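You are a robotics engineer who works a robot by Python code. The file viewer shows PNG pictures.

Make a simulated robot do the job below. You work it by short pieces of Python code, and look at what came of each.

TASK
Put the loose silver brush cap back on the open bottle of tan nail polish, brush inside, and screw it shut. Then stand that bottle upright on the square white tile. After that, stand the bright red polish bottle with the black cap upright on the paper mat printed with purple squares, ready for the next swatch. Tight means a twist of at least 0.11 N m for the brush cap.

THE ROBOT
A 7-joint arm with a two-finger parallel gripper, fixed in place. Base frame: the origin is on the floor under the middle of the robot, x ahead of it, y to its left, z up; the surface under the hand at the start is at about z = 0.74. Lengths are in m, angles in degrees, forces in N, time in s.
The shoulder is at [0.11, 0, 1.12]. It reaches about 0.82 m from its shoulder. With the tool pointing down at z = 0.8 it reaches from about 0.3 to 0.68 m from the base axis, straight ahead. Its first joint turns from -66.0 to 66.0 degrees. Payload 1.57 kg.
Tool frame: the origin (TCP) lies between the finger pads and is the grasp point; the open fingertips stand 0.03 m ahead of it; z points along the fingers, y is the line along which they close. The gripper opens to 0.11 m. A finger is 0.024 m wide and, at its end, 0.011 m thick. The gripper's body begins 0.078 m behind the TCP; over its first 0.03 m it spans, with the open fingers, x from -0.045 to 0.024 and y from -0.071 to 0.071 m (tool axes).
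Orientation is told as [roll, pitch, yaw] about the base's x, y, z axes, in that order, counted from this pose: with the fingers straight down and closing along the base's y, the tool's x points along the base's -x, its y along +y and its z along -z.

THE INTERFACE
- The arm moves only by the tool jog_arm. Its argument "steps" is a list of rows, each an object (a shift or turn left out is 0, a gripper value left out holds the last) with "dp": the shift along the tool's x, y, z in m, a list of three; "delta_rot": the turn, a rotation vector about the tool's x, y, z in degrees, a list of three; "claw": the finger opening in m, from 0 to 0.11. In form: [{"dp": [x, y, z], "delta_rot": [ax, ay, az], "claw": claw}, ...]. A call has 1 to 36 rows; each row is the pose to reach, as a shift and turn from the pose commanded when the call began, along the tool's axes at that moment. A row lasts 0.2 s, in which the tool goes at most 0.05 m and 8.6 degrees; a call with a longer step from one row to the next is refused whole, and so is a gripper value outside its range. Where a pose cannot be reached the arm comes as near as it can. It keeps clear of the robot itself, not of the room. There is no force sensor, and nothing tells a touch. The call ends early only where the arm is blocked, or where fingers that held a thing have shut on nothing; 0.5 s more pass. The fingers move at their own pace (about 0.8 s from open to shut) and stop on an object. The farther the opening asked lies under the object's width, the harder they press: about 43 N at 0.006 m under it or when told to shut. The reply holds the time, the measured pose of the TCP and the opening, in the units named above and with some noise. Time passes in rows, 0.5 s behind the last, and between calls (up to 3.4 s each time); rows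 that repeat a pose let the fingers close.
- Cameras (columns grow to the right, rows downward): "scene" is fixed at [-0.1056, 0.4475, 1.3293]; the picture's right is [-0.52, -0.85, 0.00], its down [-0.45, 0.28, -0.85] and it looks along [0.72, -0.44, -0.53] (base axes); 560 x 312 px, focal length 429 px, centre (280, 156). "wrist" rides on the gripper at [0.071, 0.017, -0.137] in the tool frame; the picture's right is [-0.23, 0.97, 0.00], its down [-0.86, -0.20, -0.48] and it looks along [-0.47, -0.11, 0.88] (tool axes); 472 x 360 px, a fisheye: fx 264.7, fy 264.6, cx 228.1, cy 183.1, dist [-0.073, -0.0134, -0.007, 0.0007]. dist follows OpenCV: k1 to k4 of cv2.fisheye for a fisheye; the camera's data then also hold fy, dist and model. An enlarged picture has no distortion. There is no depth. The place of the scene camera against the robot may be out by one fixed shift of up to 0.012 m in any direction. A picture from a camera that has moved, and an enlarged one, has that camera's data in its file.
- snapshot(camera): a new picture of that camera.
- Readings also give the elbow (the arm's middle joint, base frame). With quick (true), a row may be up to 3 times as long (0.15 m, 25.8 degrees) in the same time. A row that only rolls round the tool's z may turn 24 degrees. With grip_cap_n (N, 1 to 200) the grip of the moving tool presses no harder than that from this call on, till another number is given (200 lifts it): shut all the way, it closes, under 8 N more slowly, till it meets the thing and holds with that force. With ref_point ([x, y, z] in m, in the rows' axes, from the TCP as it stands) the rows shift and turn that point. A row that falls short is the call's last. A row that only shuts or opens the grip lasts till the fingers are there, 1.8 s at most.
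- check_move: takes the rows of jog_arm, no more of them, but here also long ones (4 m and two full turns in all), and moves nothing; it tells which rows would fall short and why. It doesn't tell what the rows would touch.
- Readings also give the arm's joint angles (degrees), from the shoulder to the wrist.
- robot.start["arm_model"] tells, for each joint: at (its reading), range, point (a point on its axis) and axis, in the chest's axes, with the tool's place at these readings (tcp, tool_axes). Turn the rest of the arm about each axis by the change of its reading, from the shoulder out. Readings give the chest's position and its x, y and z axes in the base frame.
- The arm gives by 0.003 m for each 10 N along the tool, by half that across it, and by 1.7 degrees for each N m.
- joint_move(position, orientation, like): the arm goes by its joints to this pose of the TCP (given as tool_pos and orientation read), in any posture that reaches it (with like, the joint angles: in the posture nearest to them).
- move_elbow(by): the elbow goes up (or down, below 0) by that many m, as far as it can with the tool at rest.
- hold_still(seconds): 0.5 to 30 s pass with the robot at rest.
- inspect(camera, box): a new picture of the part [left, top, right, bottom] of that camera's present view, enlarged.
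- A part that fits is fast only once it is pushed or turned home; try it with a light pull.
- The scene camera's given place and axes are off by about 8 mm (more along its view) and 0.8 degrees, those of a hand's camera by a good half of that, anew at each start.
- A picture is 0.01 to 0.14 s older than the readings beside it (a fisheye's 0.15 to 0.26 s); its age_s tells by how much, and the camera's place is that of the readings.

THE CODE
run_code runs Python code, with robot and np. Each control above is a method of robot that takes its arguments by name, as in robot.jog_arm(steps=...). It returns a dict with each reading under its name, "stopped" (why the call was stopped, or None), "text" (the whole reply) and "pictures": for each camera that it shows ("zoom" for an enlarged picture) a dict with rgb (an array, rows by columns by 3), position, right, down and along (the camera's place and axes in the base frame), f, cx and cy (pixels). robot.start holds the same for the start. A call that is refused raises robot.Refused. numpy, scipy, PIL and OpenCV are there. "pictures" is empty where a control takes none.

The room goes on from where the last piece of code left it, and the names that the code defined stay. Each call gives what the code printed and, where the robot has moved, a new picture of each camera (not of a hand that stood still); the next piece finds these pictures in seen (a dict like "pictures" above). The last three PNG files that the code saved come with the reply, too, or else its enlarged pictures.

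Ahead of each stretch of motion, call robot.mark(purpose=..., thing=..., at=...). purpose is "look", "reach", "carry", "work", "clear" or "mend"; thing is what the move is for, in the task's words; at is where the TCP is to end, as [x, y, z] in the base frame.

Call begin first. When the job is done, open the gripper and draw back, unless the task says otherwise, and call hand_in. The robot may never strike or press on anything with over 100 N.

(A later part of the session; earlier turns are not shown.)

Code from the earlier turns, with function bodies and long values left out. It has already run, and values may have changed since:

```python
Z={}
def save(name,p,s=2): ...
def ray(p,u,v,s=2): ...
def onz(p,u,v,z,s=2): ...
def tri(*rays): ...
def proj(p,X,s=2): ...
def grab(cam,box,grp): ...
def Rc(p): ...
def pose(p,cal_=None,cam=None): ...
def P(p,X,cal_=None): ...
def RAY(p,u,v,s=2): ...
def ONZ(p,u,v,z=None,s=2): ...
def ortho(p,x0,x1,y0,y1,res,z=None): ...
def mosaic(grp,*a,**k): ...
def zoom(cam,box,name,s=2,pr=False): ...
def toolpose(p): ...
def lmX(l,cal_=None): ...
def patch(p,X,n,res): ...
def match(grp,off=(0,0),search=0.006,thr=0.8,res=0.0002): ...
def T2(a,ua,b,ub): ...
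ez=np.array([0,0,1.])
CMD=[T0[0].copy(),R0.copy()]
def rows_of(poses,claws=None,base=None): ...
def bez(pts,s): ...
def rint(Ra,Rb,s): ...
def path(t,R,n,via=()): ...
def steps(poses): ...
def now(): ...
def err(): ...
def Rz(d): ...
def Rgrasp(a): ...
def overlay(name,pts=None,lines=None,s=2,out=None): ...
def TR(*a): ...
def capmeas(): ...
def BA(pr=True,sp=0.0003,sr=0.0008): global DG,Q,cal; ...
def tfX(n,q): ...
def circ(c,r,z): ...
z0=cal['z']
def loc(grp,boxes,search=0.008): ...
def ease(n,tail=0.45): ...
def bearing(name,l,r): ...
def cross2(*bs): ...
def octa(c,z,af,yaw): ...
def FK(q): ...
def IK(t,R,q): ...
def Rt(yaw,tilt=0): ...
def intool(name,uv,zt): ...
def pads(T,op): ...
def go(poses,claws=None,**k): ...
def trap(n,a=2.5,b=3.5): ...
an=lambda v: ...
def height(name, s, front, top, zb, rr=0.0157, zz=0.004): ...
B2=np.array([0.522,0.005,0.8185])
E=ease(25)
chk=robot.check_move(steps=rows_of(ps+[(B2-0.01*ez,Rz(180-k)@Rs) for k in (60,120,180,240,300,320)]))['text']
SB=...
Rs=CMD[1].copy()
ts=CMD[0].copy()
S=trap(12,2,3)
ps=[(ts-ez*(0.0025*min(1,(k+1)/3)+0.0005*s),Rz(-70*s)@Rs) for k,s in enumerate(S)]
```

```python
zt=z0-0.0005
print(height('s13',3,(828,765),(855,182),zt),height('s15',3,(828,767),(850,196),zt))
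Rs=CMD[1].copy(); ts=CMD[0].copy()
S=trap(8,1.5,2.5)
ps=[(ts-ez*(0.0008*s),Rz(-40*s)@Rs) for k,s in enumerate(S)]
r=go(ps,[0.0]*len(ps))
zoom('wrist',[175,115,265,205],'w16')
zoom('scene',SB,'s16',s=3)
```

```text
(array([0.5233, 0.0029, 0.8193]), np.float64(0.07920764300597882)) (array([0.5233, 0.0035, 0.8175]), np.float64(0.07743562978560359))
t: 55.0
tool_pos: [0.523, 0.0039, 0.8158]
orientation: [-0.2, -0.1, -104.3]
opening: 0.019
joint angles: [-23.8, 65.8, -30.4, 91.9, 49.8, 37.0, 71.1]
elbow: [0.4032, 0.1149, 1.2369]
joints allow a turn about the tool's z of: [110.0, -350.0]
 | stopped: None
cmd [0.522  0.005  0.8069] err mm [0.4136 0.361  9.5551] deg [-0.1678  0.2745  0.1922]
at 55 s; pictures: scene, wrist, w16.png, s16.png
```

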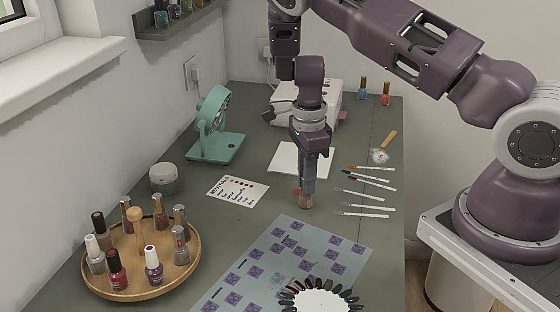

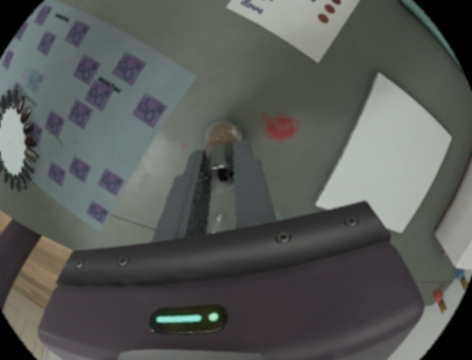

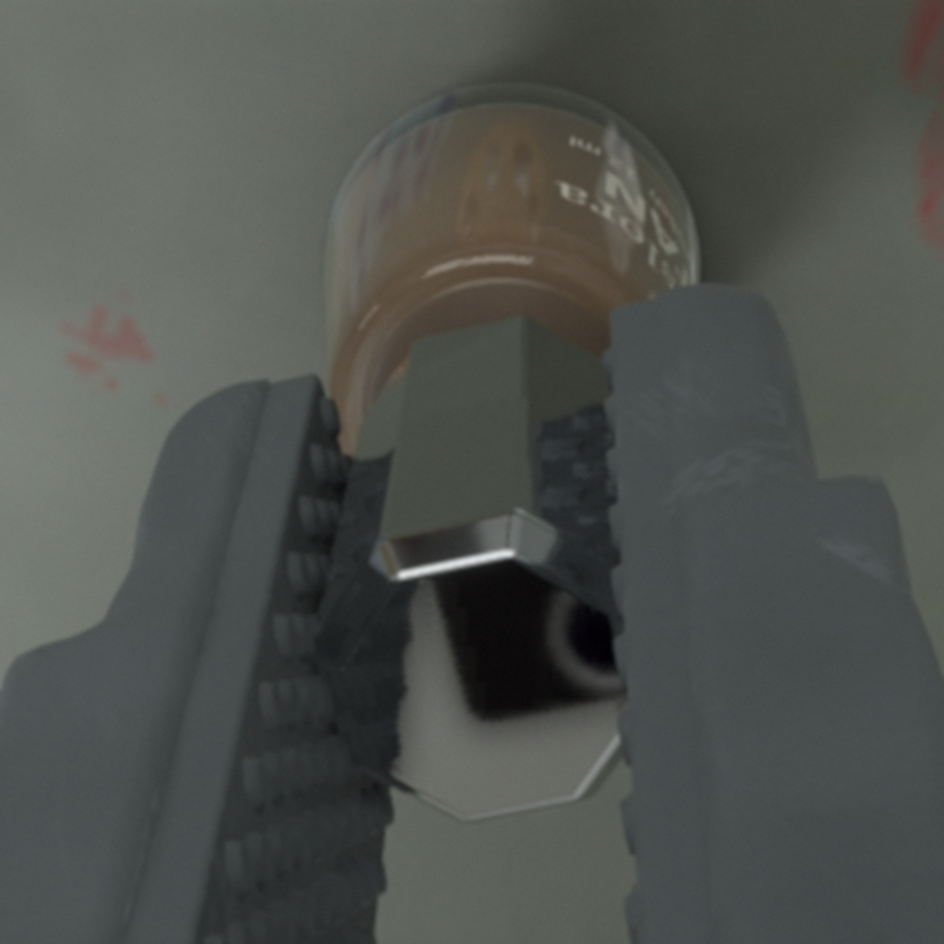

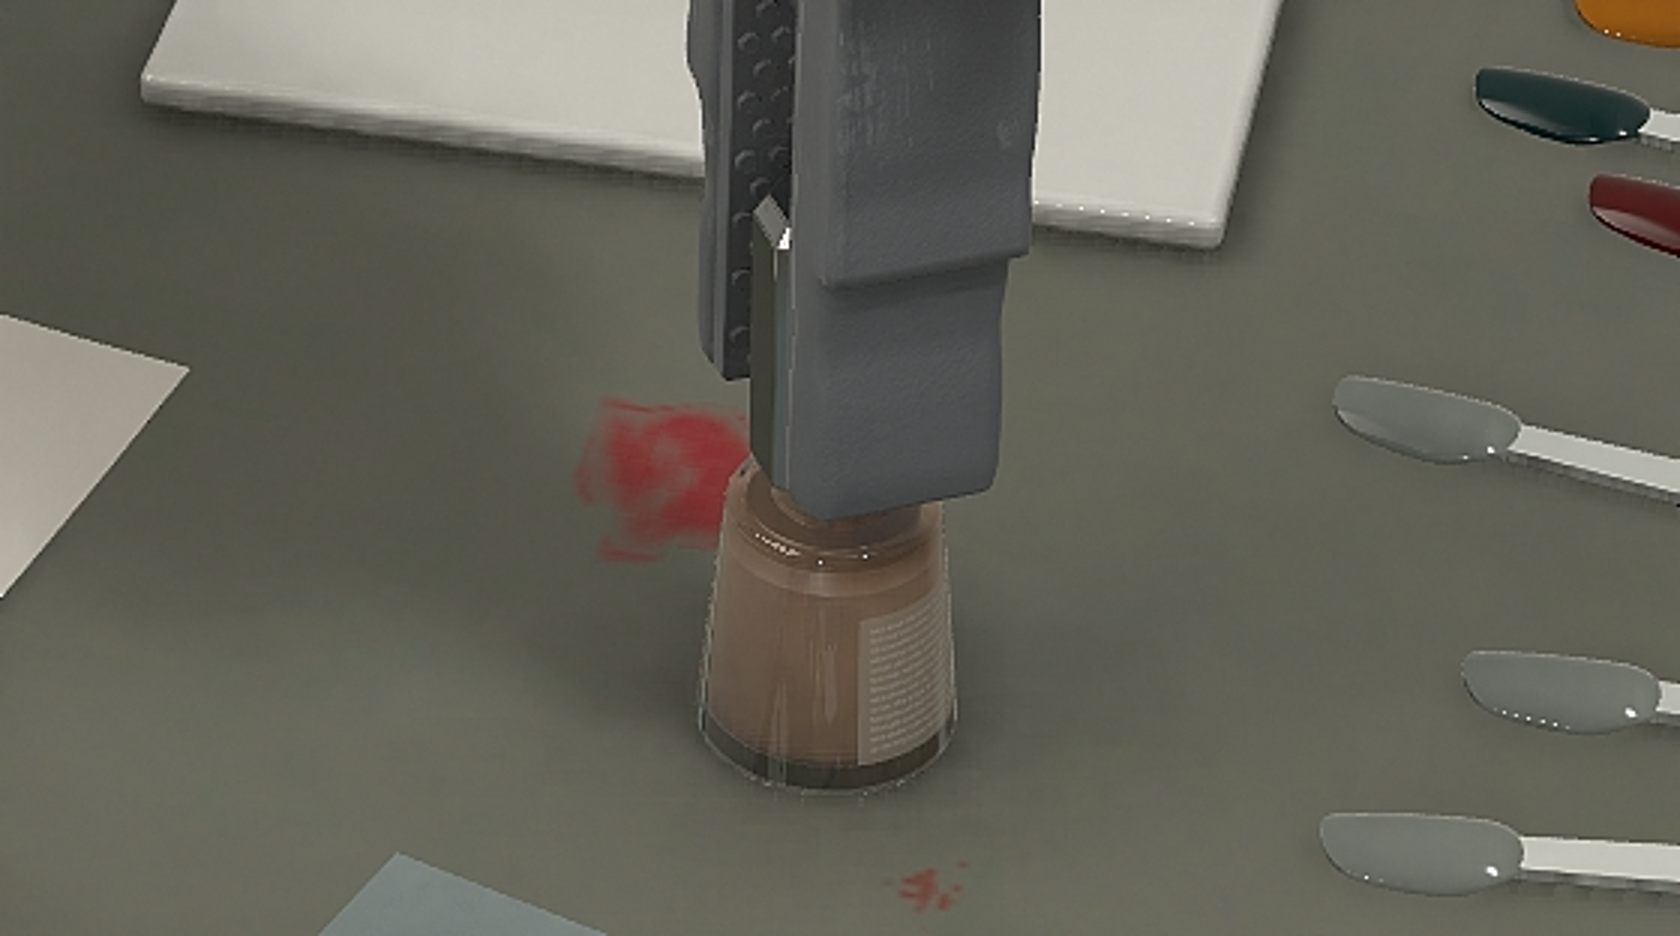

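```python
Rs=CMD[1].copy(); ts=CMD[0].copy()
S=trap(9,1.5,2.5)
ps=[(ts-ez*(0.0005*s),Rz(-45*s)@Rs) for k,s in enumerate(S)]
r=go(ps,[0.0]*len(ps))
zoom('wrist',[175,115,265,205],'w17')
zoom('scene',SB,'s17',s=3)
```

```text
t: 57.0
tool_pos: [0.5231, 0.0034, 0.8156]
orientation: [0.0, 0.3, -148.8]
opening: 0.019
joint angles: [-27.1, 68.4, -37.9, 91.4, 59.0, 42.0, 109.1]
elbow: [0.4013, 0.1271, 1.2239]
joints allow a turn about the tool's z of: [70.0, -360.0]
 | stopped: None
cmd [0.522  0.005  0.8064] err mm [-0.4951 -0.6315  9.3111] deg [ 0.1489 -0.1921  0.7607]
at 57 s; pictures: scene, wrist, w17.png, s17.png
```

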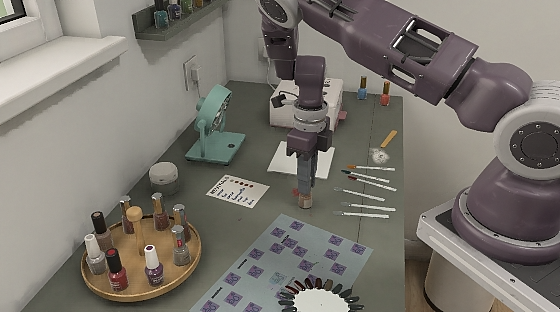

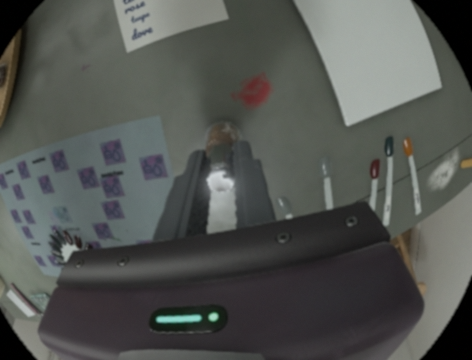

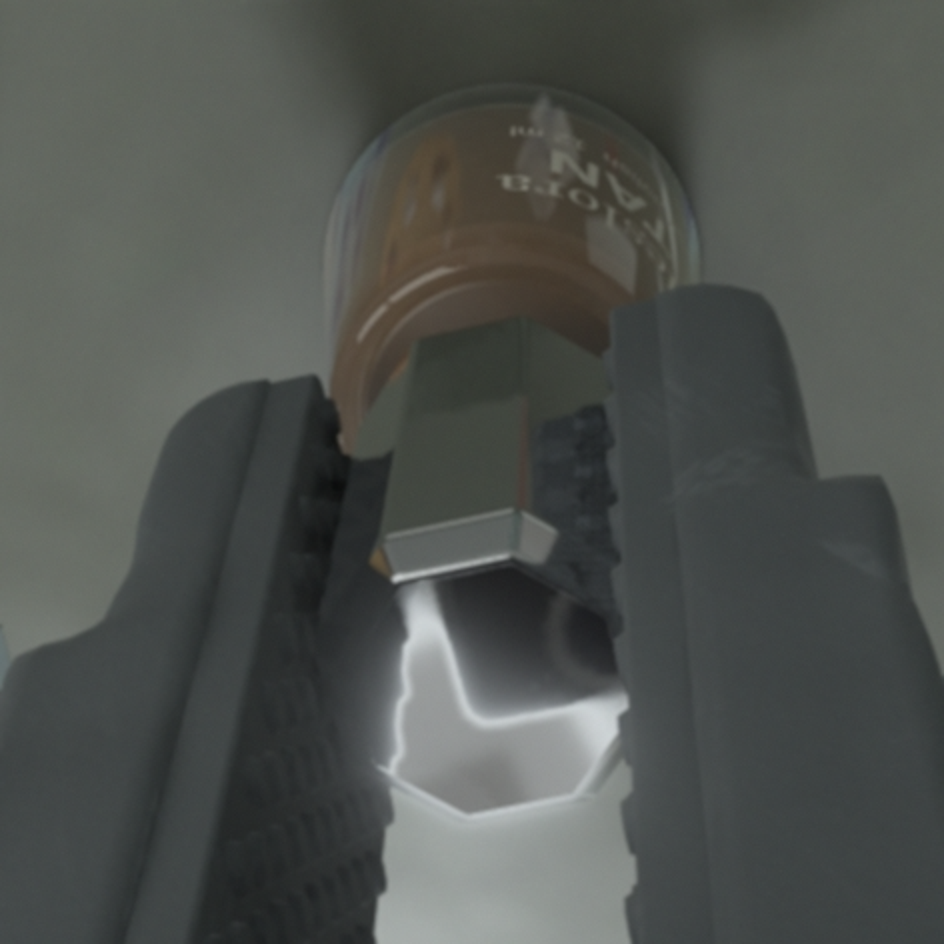

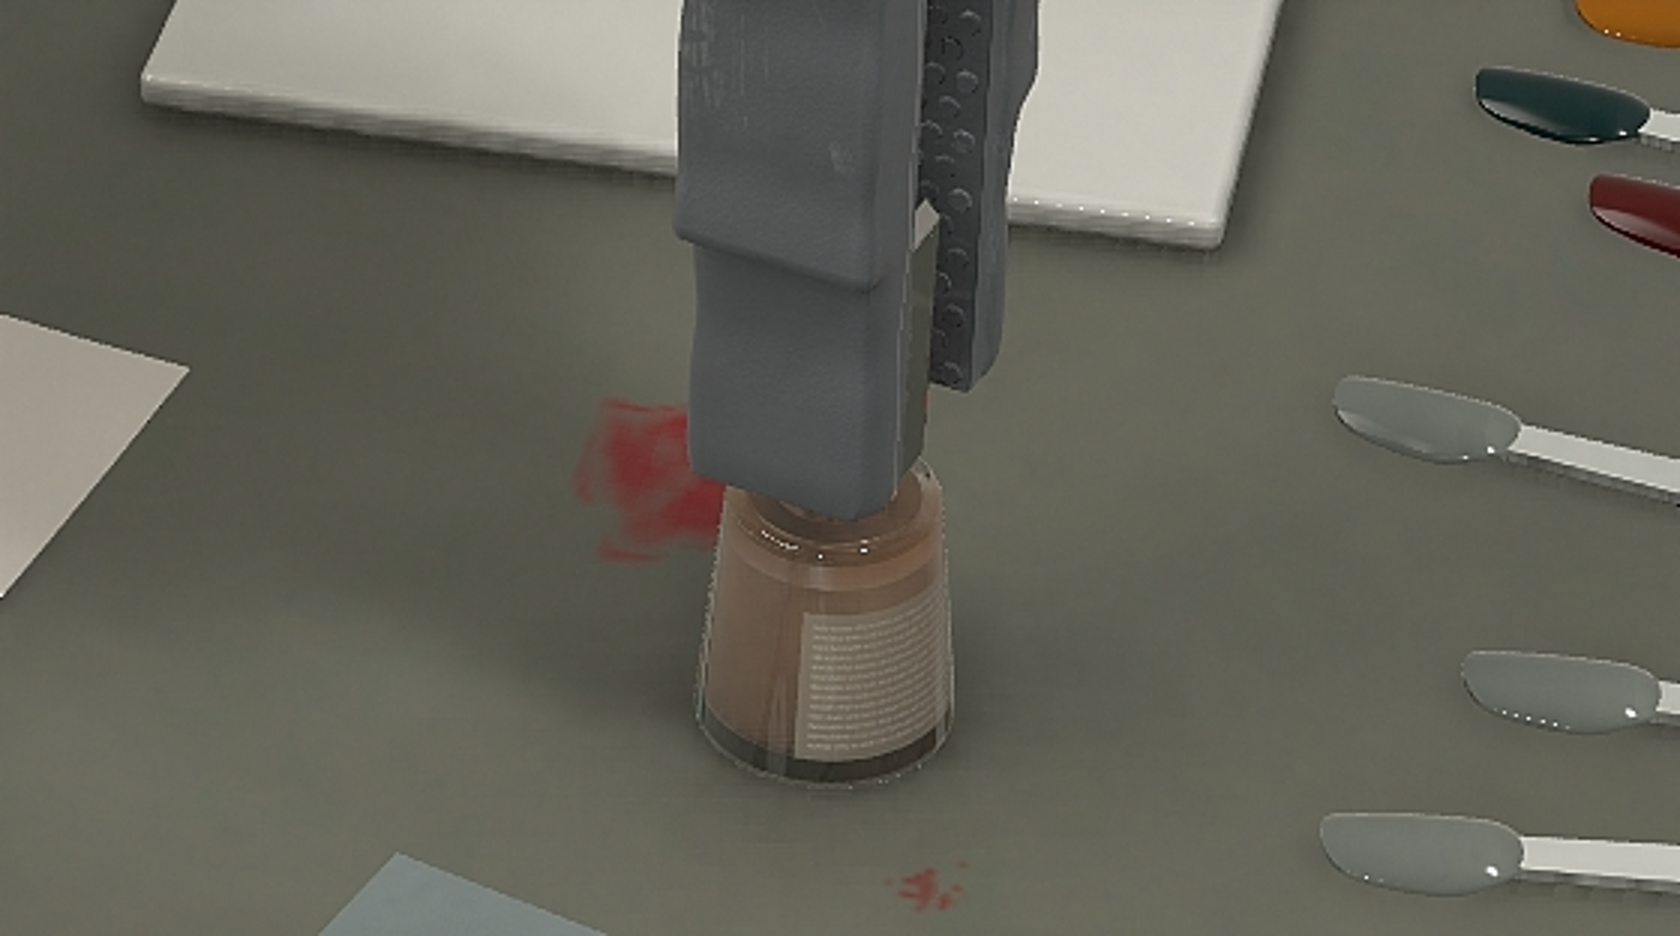

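```python
zoom('wrist',[280,0,450,135],'w_tile')
tl=np.array([ONZ(Z['s_tile'],u,v,0.7465,s=1) for u,v in [(257,57),(394,73),(375,151),(222,132)]]); print(tl,tl.mean(0))
b_=ONZ(Z['s17'],1216,249,0.7402,3); o,d=RAY(Z['s17'],1218,212,3); print('tile top',o+d*np.linalg.norm(b_[:2]-o[:2])/np.linalg.norm(d[:2]))
for x in (0.68,0.67,0.66):
    print(x,robot.check_move(steps=rows_of([(CMD[0]+0.03*ez,CMD[1]),(np.array([x-0.01,-0.09,0.845]),Rt(-70)),(np.array([x,-0.094,0.822]),Rt(-60))]))['text'])
print('back edge',ONZ(Z['s_all'],455,162,0.74),ONZ(Z['s_all'],50,622,0.74))
for z in (0.95,1.0,1.05,1.1): print(z,'sill front',ONZ(Z['s_all'],252,76,z),ONZ(Z['s_all'],0,205,z),'sill at wall',ONZ(Z['s_all'],205,72,z))
```

```text
[[ 0.7872 -0.0953  0.7465]
 [ 0.6828 -0.2016  0.7465]
 [ 0.5768 -0.0971  0.7465]
 [ 0.6801  0.0106  0.7465]] [ 0.6817 -0.0959  0.7465]
tile top [ 0.5784 -0.0973  0.7462]
0.68 every row is in reach
0.67 every row is in reach
0.66 every row is in reach
back edge [ 1.2763 -0.1659  0.74  ] [0.5343 0.5607 0.74  ]
0.95 sill front [1.2721 0.1645 0.95  ] [0.9371 0.5167 0.95  ] sill at wall [1.3309 0.2213 0.95  ]
1.0 sill front [1.0962 0.2009 1.    ] [0.8045 0.5075 1.    ] sill at wall [1.1474 0.2504 1.    ]
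1.05 sill front [0.9202 0.2373 1.05  ] [0.6719 0.4984 1.05  ] sill at wall [0.9638 0.2794 1.05  ]
1.1 sill front [0.7443 0.2737 1.1   ] [0.5393 0.4892 1.1   ] sill at wall [0.7803 0.3085 1.1   ]
at 57 s; pictures: scene, wrist, w_tile.png
```

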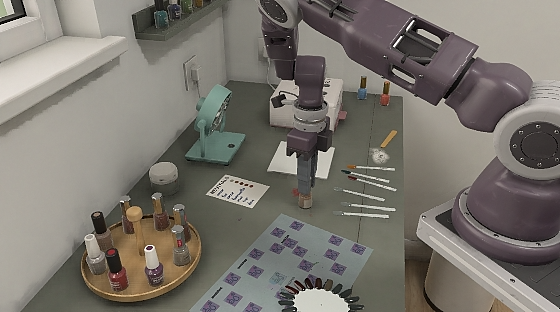

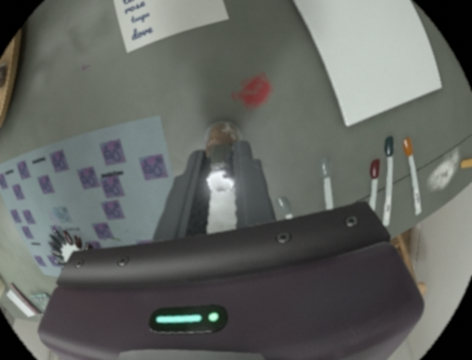

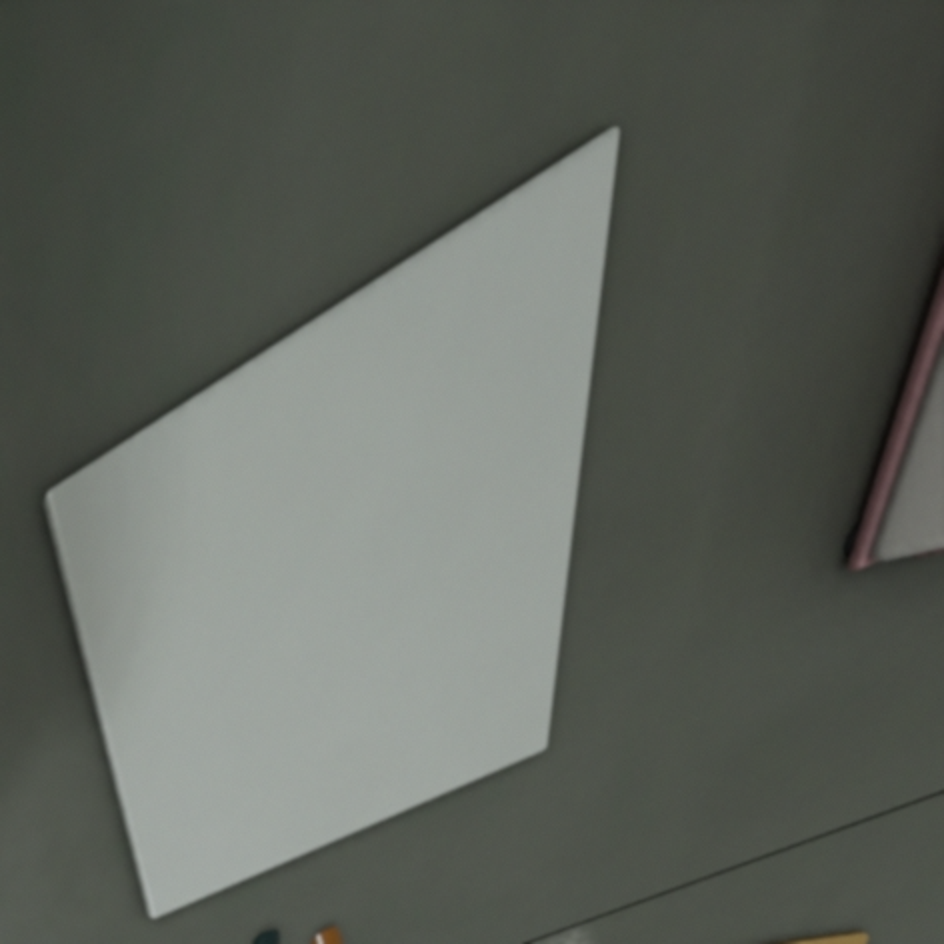

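```python
Rs=CMD[1].copy(); ts=CMD[0].copy()
B3=np.array([0.673,-0.095,0.8218])
robot.mark(purpose='carry',thing='tan bottle to the square white tile',at=B3.tolist())
t1=ts+0.018*ez
n=16
S=np.concatenate([trap(13,2,3),np.ones(3)]); E=ease(n,0.55)
ps=[(ts+0.004*ez,Rs),(ts+0.011*ez,Rs),(t1,Rs)]+[(bez([t1,t1+0.035*ez,B3+0.045*ez,B3+0.02*ez,B3],e),Rz(85*s)@Rs) for s,e in zip(S,E)]
print(steps(ps)); print(np.array([p[0] for p in ps]))
r=go(ps,[0.0]*len(ps))
SC=robot.start['pictures']['scene']|{'cam':'scene'}
u,v=P(SC,B3-0.04*ez); SB3=[u-30,v-26,u+30,v+30]
zoom('wrist',[150,90,290,230],'w18')
zoom('scene',SB3,'s18',s=2)
```

```text
(np.float64(0.030576189063143924), np.float64(8.095238095238098))
[[ 0.522   0.005   0.8104]
 [ 0.522   0.005   0.8174]
 [ 0.522   0.005   0.8244]
 [ 0.5223  0.0048  0.827 ]
 [ 0.5262  0.0022  0.8336]
 [ 0.5388 -0.0061  0.8418]
 [ 0.5604 -0.0204  0.8487]
 [ 0.5856 -0.0371  0.8527]
 [ 0.6107 -0.0538  0.8539]
 [ 0.633  -0.0685  0.8525]
 [ 0.6506 -0.0802  0.8488]
 [ 0.6625 -0.088   0.8435]
 [ 0.669  -0.0924  0.8377]
 [ 0.6719 -0.0942  0.8322]
 [ 0.6728 -0.0949  0.8277]
 [ 0.673  -0.095   0.8246]
 [ 0.673  -0.095   0.8227]
 [ 0.673  -0.095   0.8219]
 [ 0.673  -0.095   0.8218]]
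t: 60.8
tool_pos: [0.674, -0.0934, 0.8224]
orientation: [0.0, -0.3, -64.5]
opening: 0.019
joint angles: [0.2, 86.2, -25.2, 25.9, 26.6, 70.3, 53.0]
elbow: [0.4457, -0.0104, 1.1178]
joints allow a turn about the tool's z of: [120.0, -230.0]
 | stopped: None
cmd [ 0.673  -0.095   0.8218] err mm [-0.571   0.7077  0.2515] deg [-0.2813  0.0029  0.0305]
at 61 s; pictures: scene, wrist, w18.png, s18.png
```

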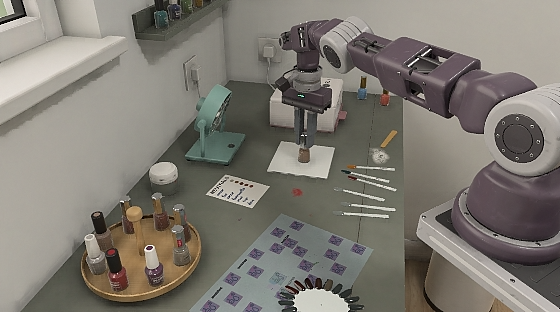

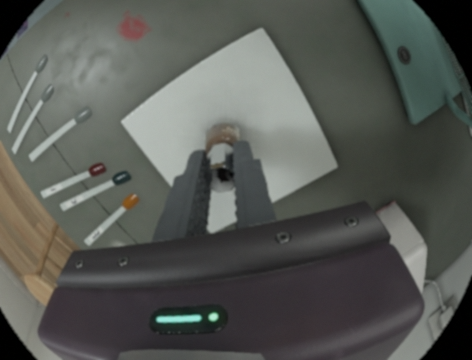

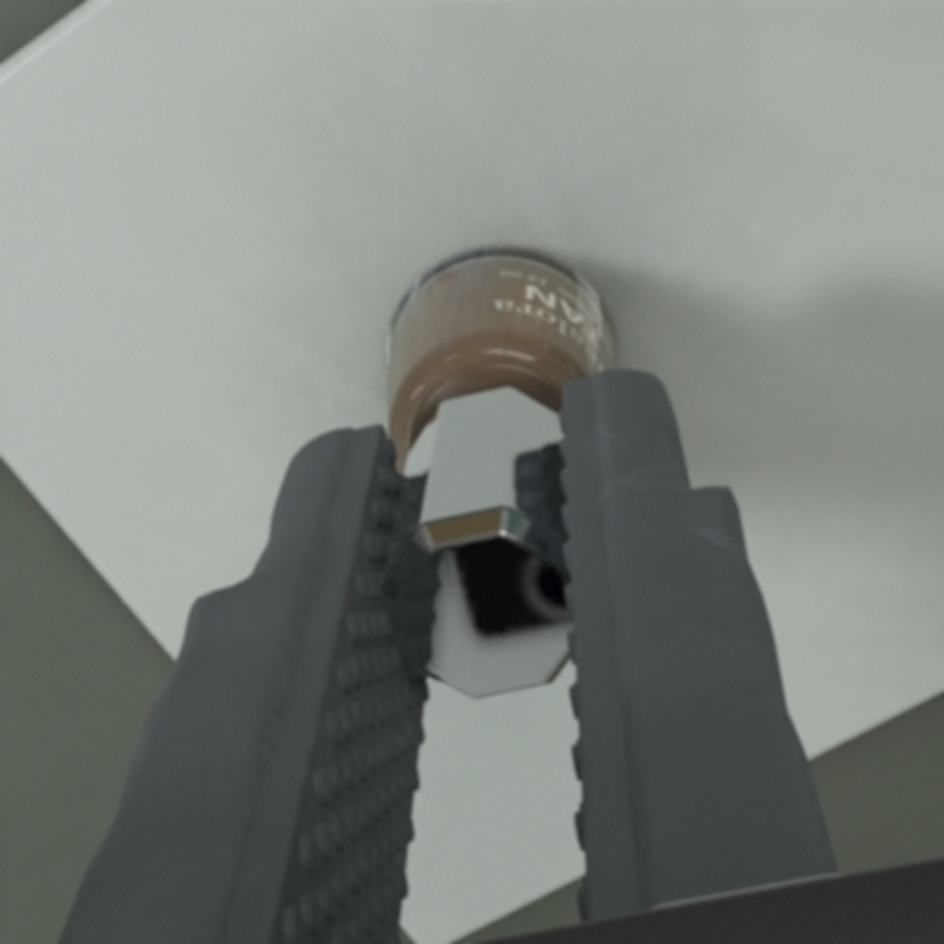

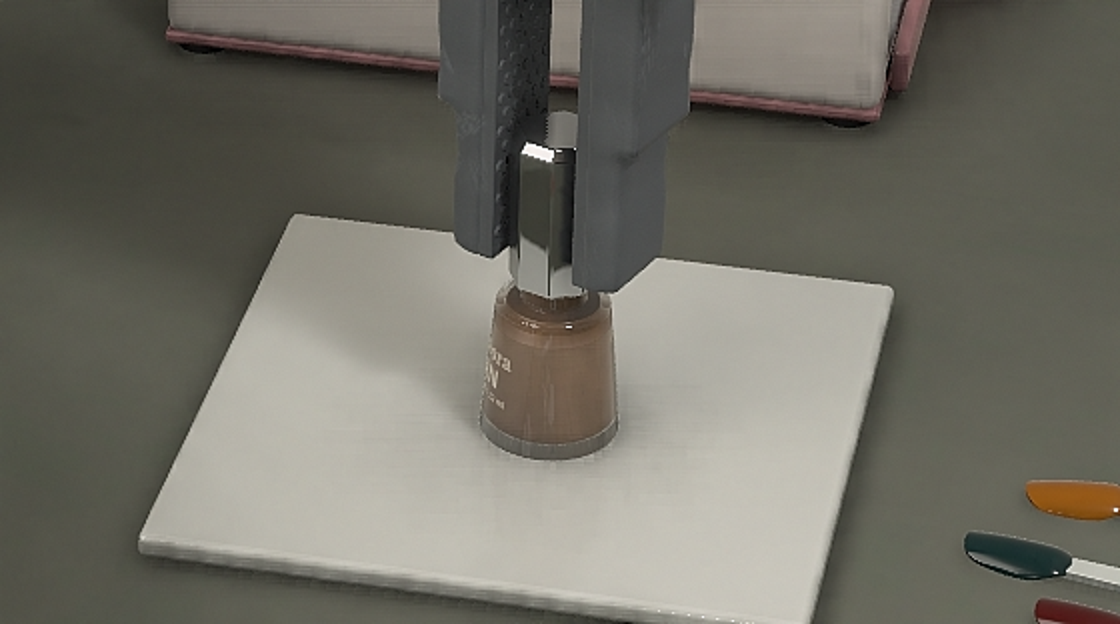

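```python
red=tri(RAY(Z['s_red'],426,208),RAY(Z['w_right'],739,749)); print('red',red)
knob=tri(RAY(Z['s_tray'],266,80,1),RAY(Z['w_right'],648,848)); print('knob',knob)
red=red[0]
Rs=CMD[1].copy(); ts=CMD[0].copy()
t1=ts+0.045*ez+np.array([-0.004,0,0])
ps1=[(ts,Rs),(ts+0.008*ez,Rs),(ts+0.025*ez+np.array([-0.001,0,0]),Rs),(t1,Rs)]
tp=np.array([red[0],red[1],0.892])
n=22
i=np.arange(n)+0.5; v=np.clip(0.4+i/4,0,1)*np.sin(np.pi/2*np.clip((n-i)/10,0,1))**1.6; E=np.cumsum(v)/v.sum()
S=np.concatenate([trap(17,2,4),np.ones(5)])
ps2=[(bez([t1,t1+np.array([-0.02,0.01,0.08]),np.array([0.50,0.13,0.94]),np.array([0.455,0.385,0.94]),tp],e),Rz(109.6*s)@Rs) for s,e in zip(S,E)]
ps=ps1+ps2
print(steps(ps)); print(np.array([p[0] for p in ps]))
chk=robot.check_move(steps=rows_of(ps+[(tp-0.05*ez,ps[-1][1])]))['text']; print(chk)
if 'every row' in chk and steps(ps)[0]<0.05 and steps(ps)[1]<8.6:
    robot.mark(purpose='clear',thing='tan bottle on the tile',at=t1.tolist())
    r=go(ps1,[0.048]*4)
    robot.mark(purpose='reach',thing='bright red polish bottle with the black cap',at=[red[0],red[1],0.843])
    r=go(ps2,[0.048]*n)
    zoom('wrist',[130,50,320,230],'w19')
    zoom('scene',[60,170,230,310],'s19')
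    zoom('scene',SB3,'s19t')
```

```text
red (array([0.4836, 0.4119, 0.8397]), [0.0009, 0.0009])
knob (array([0.5405, 0.3573, 0.8569]), [0.0003, 0.0003])
(np.float64(0.04632281431748983), np.float64(7.828571428571438))
[[ 0.673  -0.095   0.8218]
 [ 0.673  -0.095   0.8298]
 [ 0.672  -0.095   0.8468]
 [ 0.669  -0.095   0.8668]
 [ 0.6658 -0.0926  0.8763]
 [ 0.6585 -0.0848  0.8887]
 [ 0.6457 -0.068   0.9019]
 [ 0.6299 -0.0445  0.9123]
 [ 0.612  -0.0152  0.9203]
 [ 0.593   0.019   0.9263]
 [ 0.5736  0.0571  0.9305]
 [ 0.5547  0.0979  0.933 ]
 [ 0.5367  0.1406  0.9341]
 [ 0.5204  0.1839  0.9339]
 [ 0.5061  0.2268  0.9325]
 [ 0.4943  0.2681  0.9298]
 [ 0.4853  0.3065  0.926 ]
 [ 0.4795  0.3396  0.9212]
 [ 0.4768  0.366   0.9156]
 [ 0.4765  0.3852  0.9098]
 [ 0.4777  0.3978  0.9042]
 [ 0.4796  0.4053  0.8994]
 [ 0.4815  0.4093  0.8957]
 [ 0.4828  0.4111  0.8933]
 [ 0.4834  0.4118  0.8922]
 [ 0.4836  0.4119  0.892 ]]
every row is in reach
t: 62.7
tool_pos: [0.67, -0.0946, 0.8656]
orientation: [0.0, -0.3, -64.5]
opening: 0.0479
joint angles: [-1.0, 79.4, -25.9, 32.6, 26.8, 71.2, 51.2]
elbow: [0.4449, -0.0046, 1.1584]
joints allow a turn about the tool's z of: [120.0, -250.0]
 | stopped: None
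cmd [ 0.669  -0.095   0.8668] err mm [ 1.5709  0.4527 -1.5505] deg [-0.1685 -0.1459 -0.0603]
t: 67.2
tool_pos: [0.4826, 0.4117, 0.8905]
orientation: [-0.1, 0.1, 45.0]
opening: 0.0479
joint angles: [-55.6, 70.1, -9.2, 46.0, 9.6, 64.4, 3.3]
elbow: [0.2973, 0.2662, 1.2099]
joints allow a turn about the tool's z of: [180.0, -210.0]
 | stopped: None
cmd [0.4836 0.4119 0.892 ] err mm [-1.017  -0.862  -0.8947] deg [-0.0422 -0.0306 -0.2053]
at 67 s; pictures: scene, wrist, w19.png, s19.png, s19t.png
```

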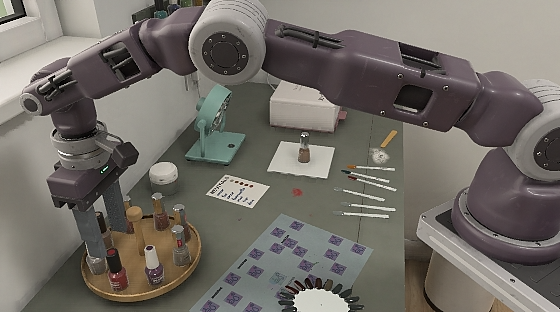

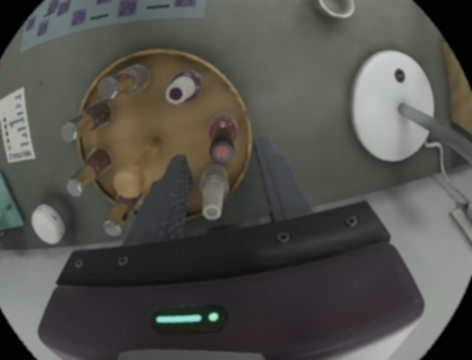

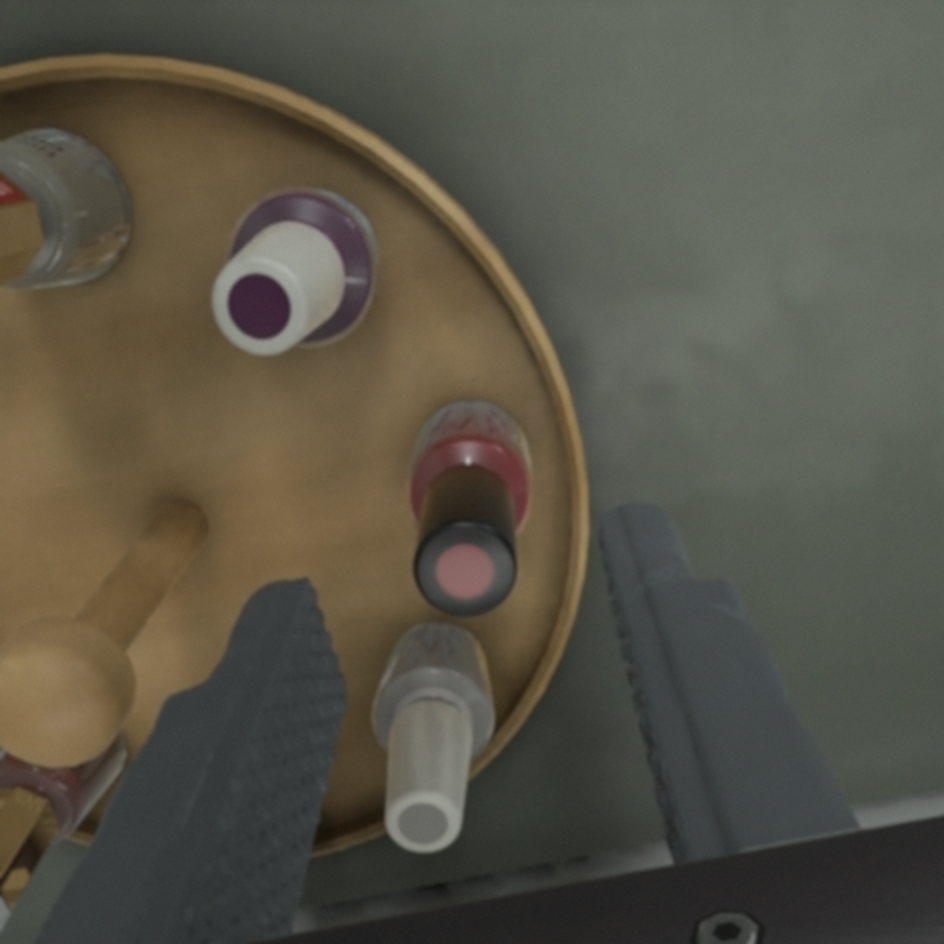

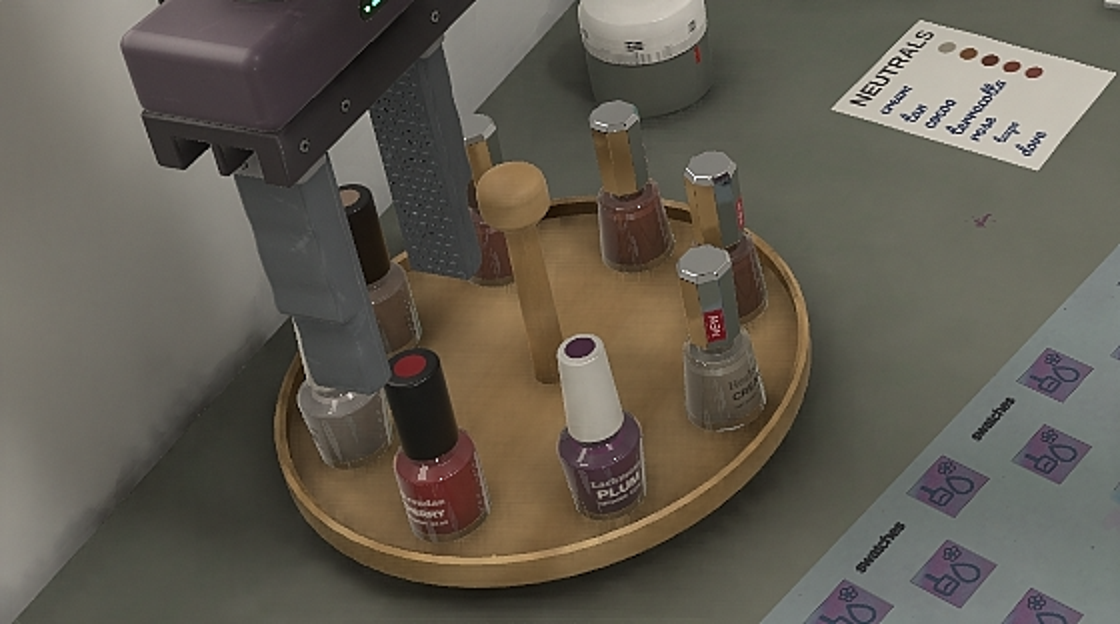

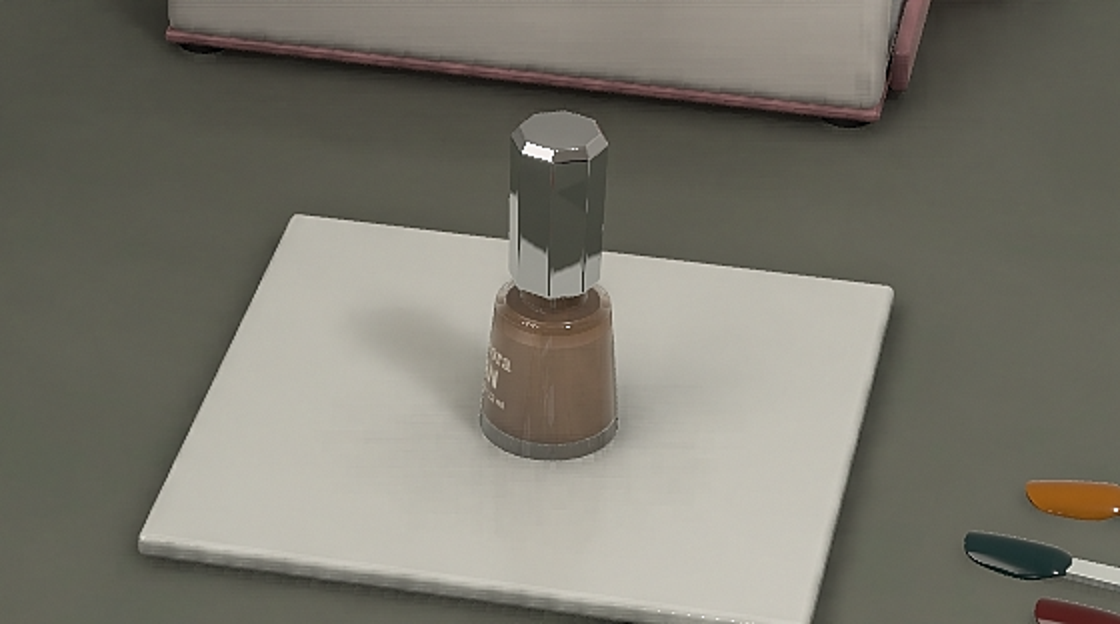

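```python
T19=now()
rt_=TR('s_red',(426,208),'w19',(465,571)); print(rt_,T19[1].T@(rt_[0]-T19[0]))
print(tri(RAY(Z['s_red'],426,208),RAY(Z['w_right'],739,749),RAY(Z['w19'],465,571)))
for zt_ in (0.050,0.052,0.054): print(intool('w19',(465,571),zt_))
for zb in (0.760,0.763,0.766): print(zb,height('s_red',2,(490,537),(426,208),zb,rr=0.0145))
Y=rt_[0]
overlay('s_red',lines=[circ(Y,0.0145,Y[2]-0.074),circ(Y,0.0097,Y[2]-0.002),circ(Y,0.0097,Y[2]-0.040)],out='o1')
overlay('s19',lines=pads(T19,0.0479),pts=[T19[0]+T19[1]@tfX(n,Q) for n in ['s+2','s+1','s-1']],out='o2')
overlay('s19',lines=pads(CMD,0.0479),pts=[CMD[0]+CMD[1]@tfX(n,Q) for n in ['s+2','s+1','s-1']],out='o3')
```

```text
(array([0.4858, 0.4121, 0.839 ]), [0.0, 0.0]) [-0.003  -0.0015  0.0522]
(array([0.4844, 0.412 , 0.8395]), [0.0004, 0.0015, 0.0011])
[-0.0022 -0.0013  0.05  ]
[-0.003  -0.0015  0.052 ]
[-0.0038 -0.0017  0.054 ]
0.76 (array([0.4886, 0.4119, 0.8365]), np.float64(0.07652190126767988))
0.763 (array([0.4856, 0.4121, 0.8391]), np.float64(0.07607595513506649))
0.766 (array([0.4827, 0.4122, 0.8416]), np.float64(0.07563000900245331))
at 67 s; pictures: o1.png, o2.png, o3.png
```

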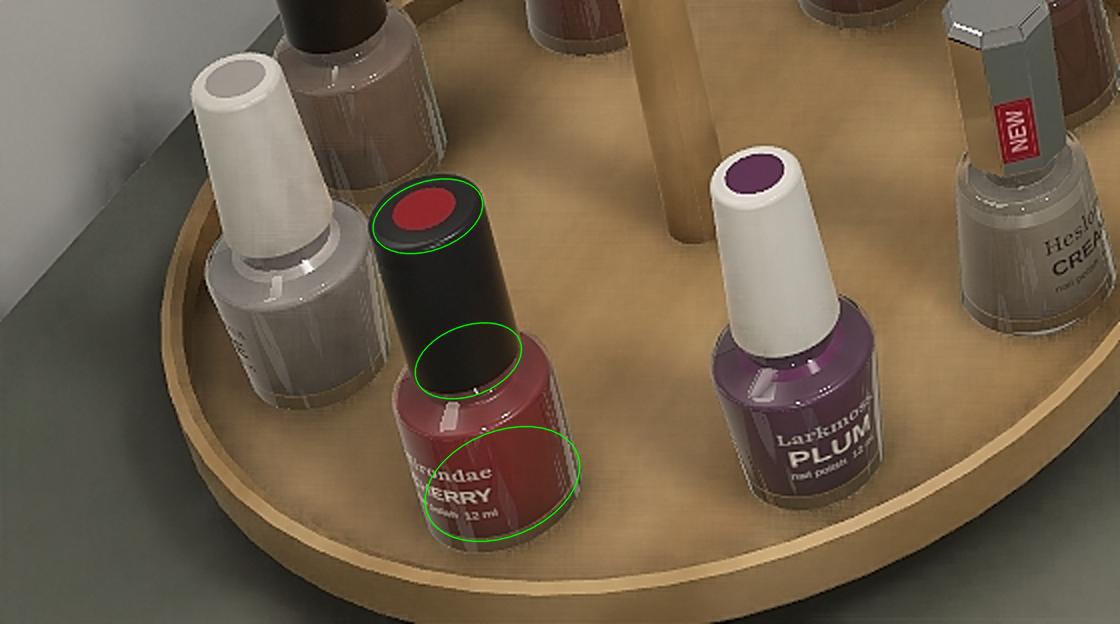

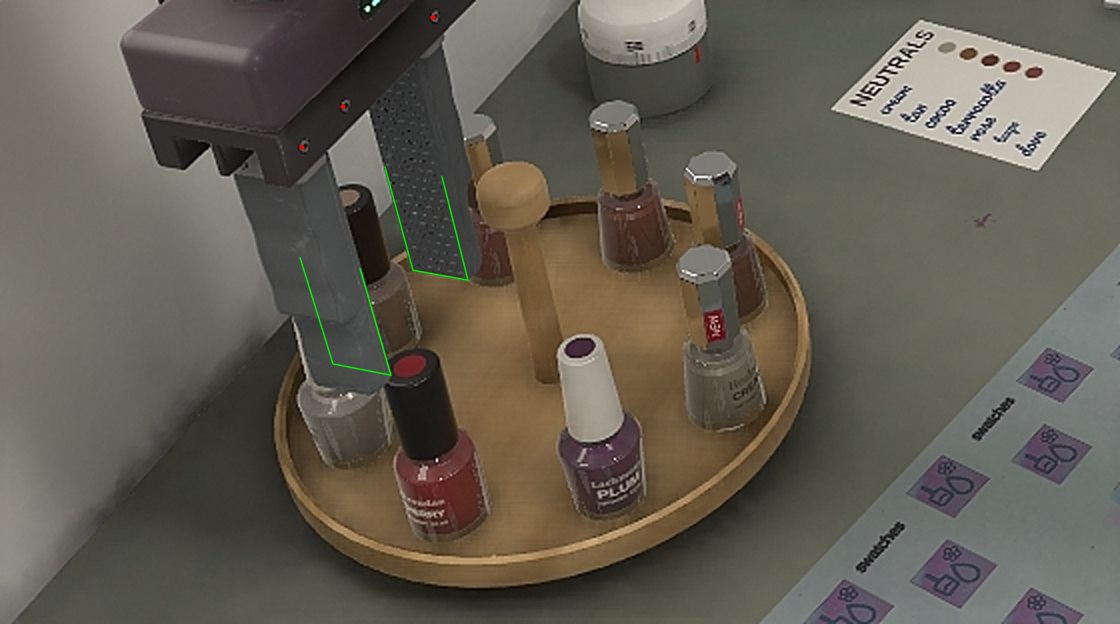

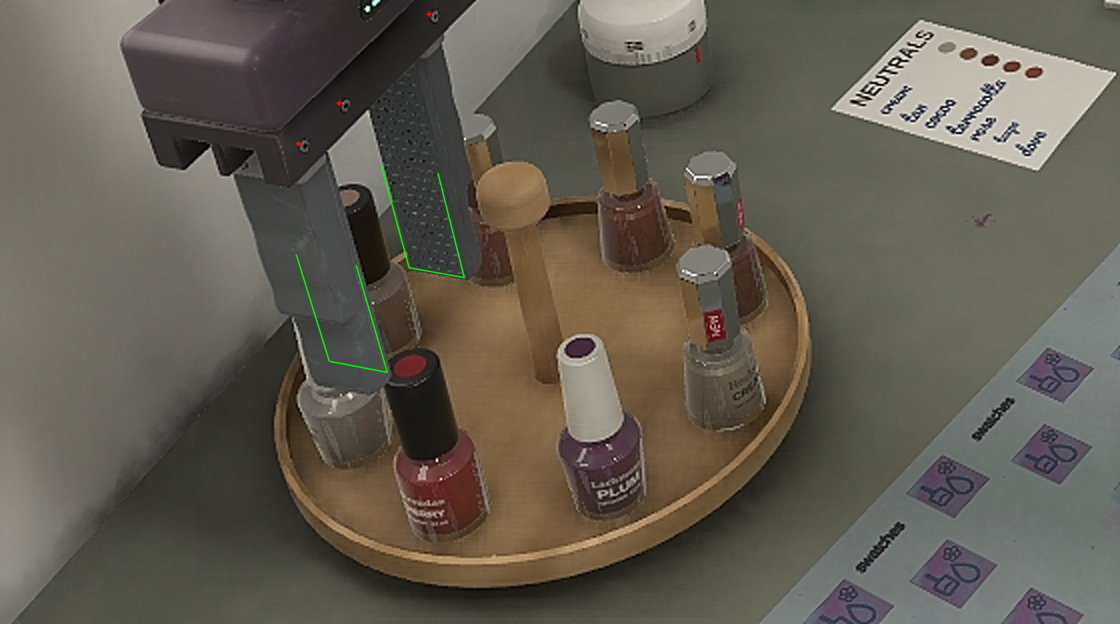

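```python
t=CMD[0]+CMD[1]@np.array([-0.0025,-0.0013,0.051])
robot.mark(purpose='reach',thing='bright red polish bottle with the black cap',at=t.tolist())
ps=path(t,CMD[1],7); ps.append(ps[-1])
r=go(ps,list(np.linspace(0.048,0.034,7))+[0.0],grip_cap_n=22)
zoom('wrist',[150,90,290,230],'w20')
zoom('scene',[60,190,210,310],'s20')
```

```text
t: 70.1
tool_pos: [0.4847, 0.4152, 0.8419]
orientation: [-0.1, 0.2, 44.9]
opening: 0.0195
joint angles: [-55.0, 77.1, -8.0, 41.6, 8.8, 62.0, 4.0]
elbow: [0.3056, 0.273, 1.1704]
joints allow a turn about the tool's z of: [180.0, -200.0]
 | stopped: None
cmd [0.4862 0.4128 0.841 ] err mm [-1.5519  1.8797 -0.7651] deg [-0.2374  0.1    -0.1527]
at 70 s; pictures: scene, wrist, w20.png, s20.png
```

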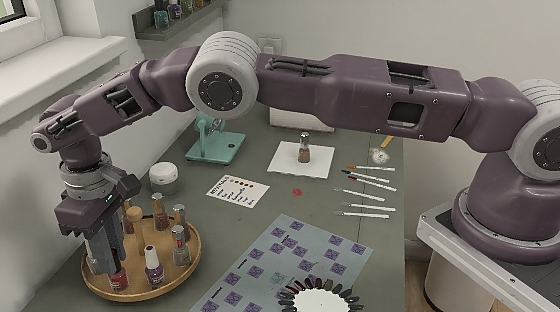

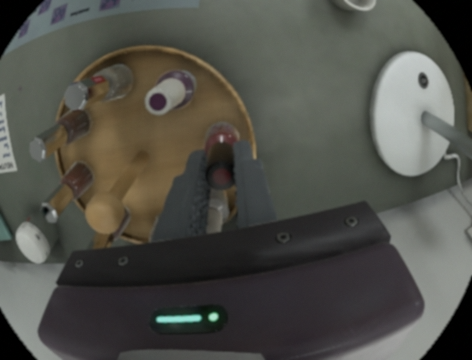

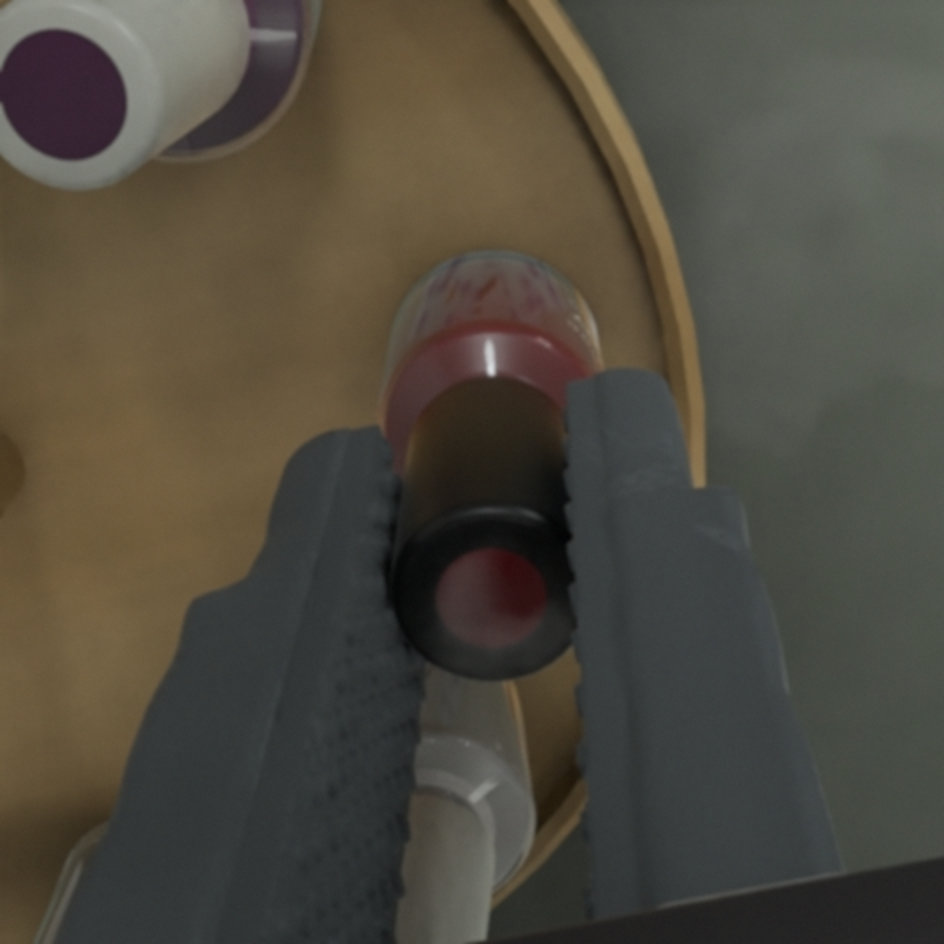

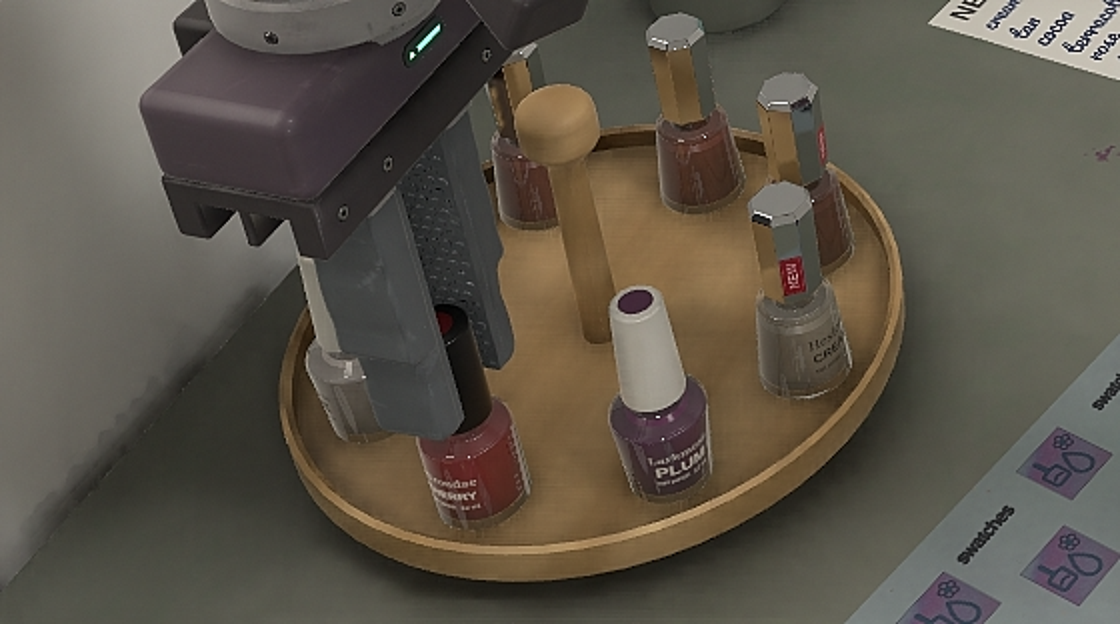

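```python
Rs=CMD[1].copy(); ts=CMD[0].copy()
B4=np.array([0.412,0.14,0.8183])
n=22
E=ease(n,0.5); S=np.concatenate([np.zeros(4),trap(13,3,4),np.ones(5)])
cp=[ts,ts+0.06*ez,ts+np.array([-0.02,0.0,0.10]),np.array([0.35,0.38,0.93]),B4+np.array([-0.01,0.02,0.08]),B4+0.035*ez,B4]
ps=[(bez(cp,e),Rz(-20*s)@Rs) for s,e in zip(S,E)]
fine=np.array([bez(cp,e) for e in np.linspace(0,1,200)])
low=fine[fine[:,2]-0.079<0.847]
cl=min(np.linalg.norm(low[:,:2]-np.array(c_),axis=1).min() for c_ in [(0.464,0.357),(0.486,0.301),(0.541,0.435)])
print(steps(ps),cl); print(np.array([p[0] for p in ps]))
chk=robot.check_move(steps=rows_of(ps))['text']; print(chk)
if 'every row' in chk and cl>0.044 and steps(ps)[0]<0.05:
    robot.mark(purpose='carry',thing='bright red polish bottle to the paper mat',at=B4.tolist())
    r=go(ps,[0.0]*n)
    u,v=P(SC,B4-0.04*ez); SB4=[u-34,v-32,u+34,v+36]
    zoom('wrist',[150,90,290,230],'w21')
    zoom('scene',SB4,'s21')
```

```text
(np.float64(0.03691892945845396), np.float64(2.1052631578947425)) 0.031643972111069694
[[0.4862 0.4128 0.8444]
 [0.4857 0.4127 0.8541]
 [0.4836 0.4123 0.8681]
 [0.4781 0.4106 0.8837]
 [0.4683 0.4055 0.8979]
 [0.4551 0.3952 0.9083]
 [0.4406 0.3788 0.9144]
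 [0.4268 0.3558 0.9162]
 [0.4151 0.327  0.9141]
 [0.4067 0.2936 0.9084]
 [0.402  0.258  0.8998]
 [0.4009 0.2232 0.8886]
 [0.4025 0.1928 0.8761]
 [0.4053 0.1697 0.8632]
 [0.4081 0.1546 0.8512]
 [0.4101 0.146  0.8407]
 [0.4113 0.1421 0.8323]
 [0.4118 0.1405 0.8261]
 [0.412  0.1401 0.8219]
 [0.412  0.14   0.8195]
 [0.412  0.14   0.8185]
 [0.412  0.14   0.8183]]
every row is in reach
at 70 s; pictures: scene, wrist
```

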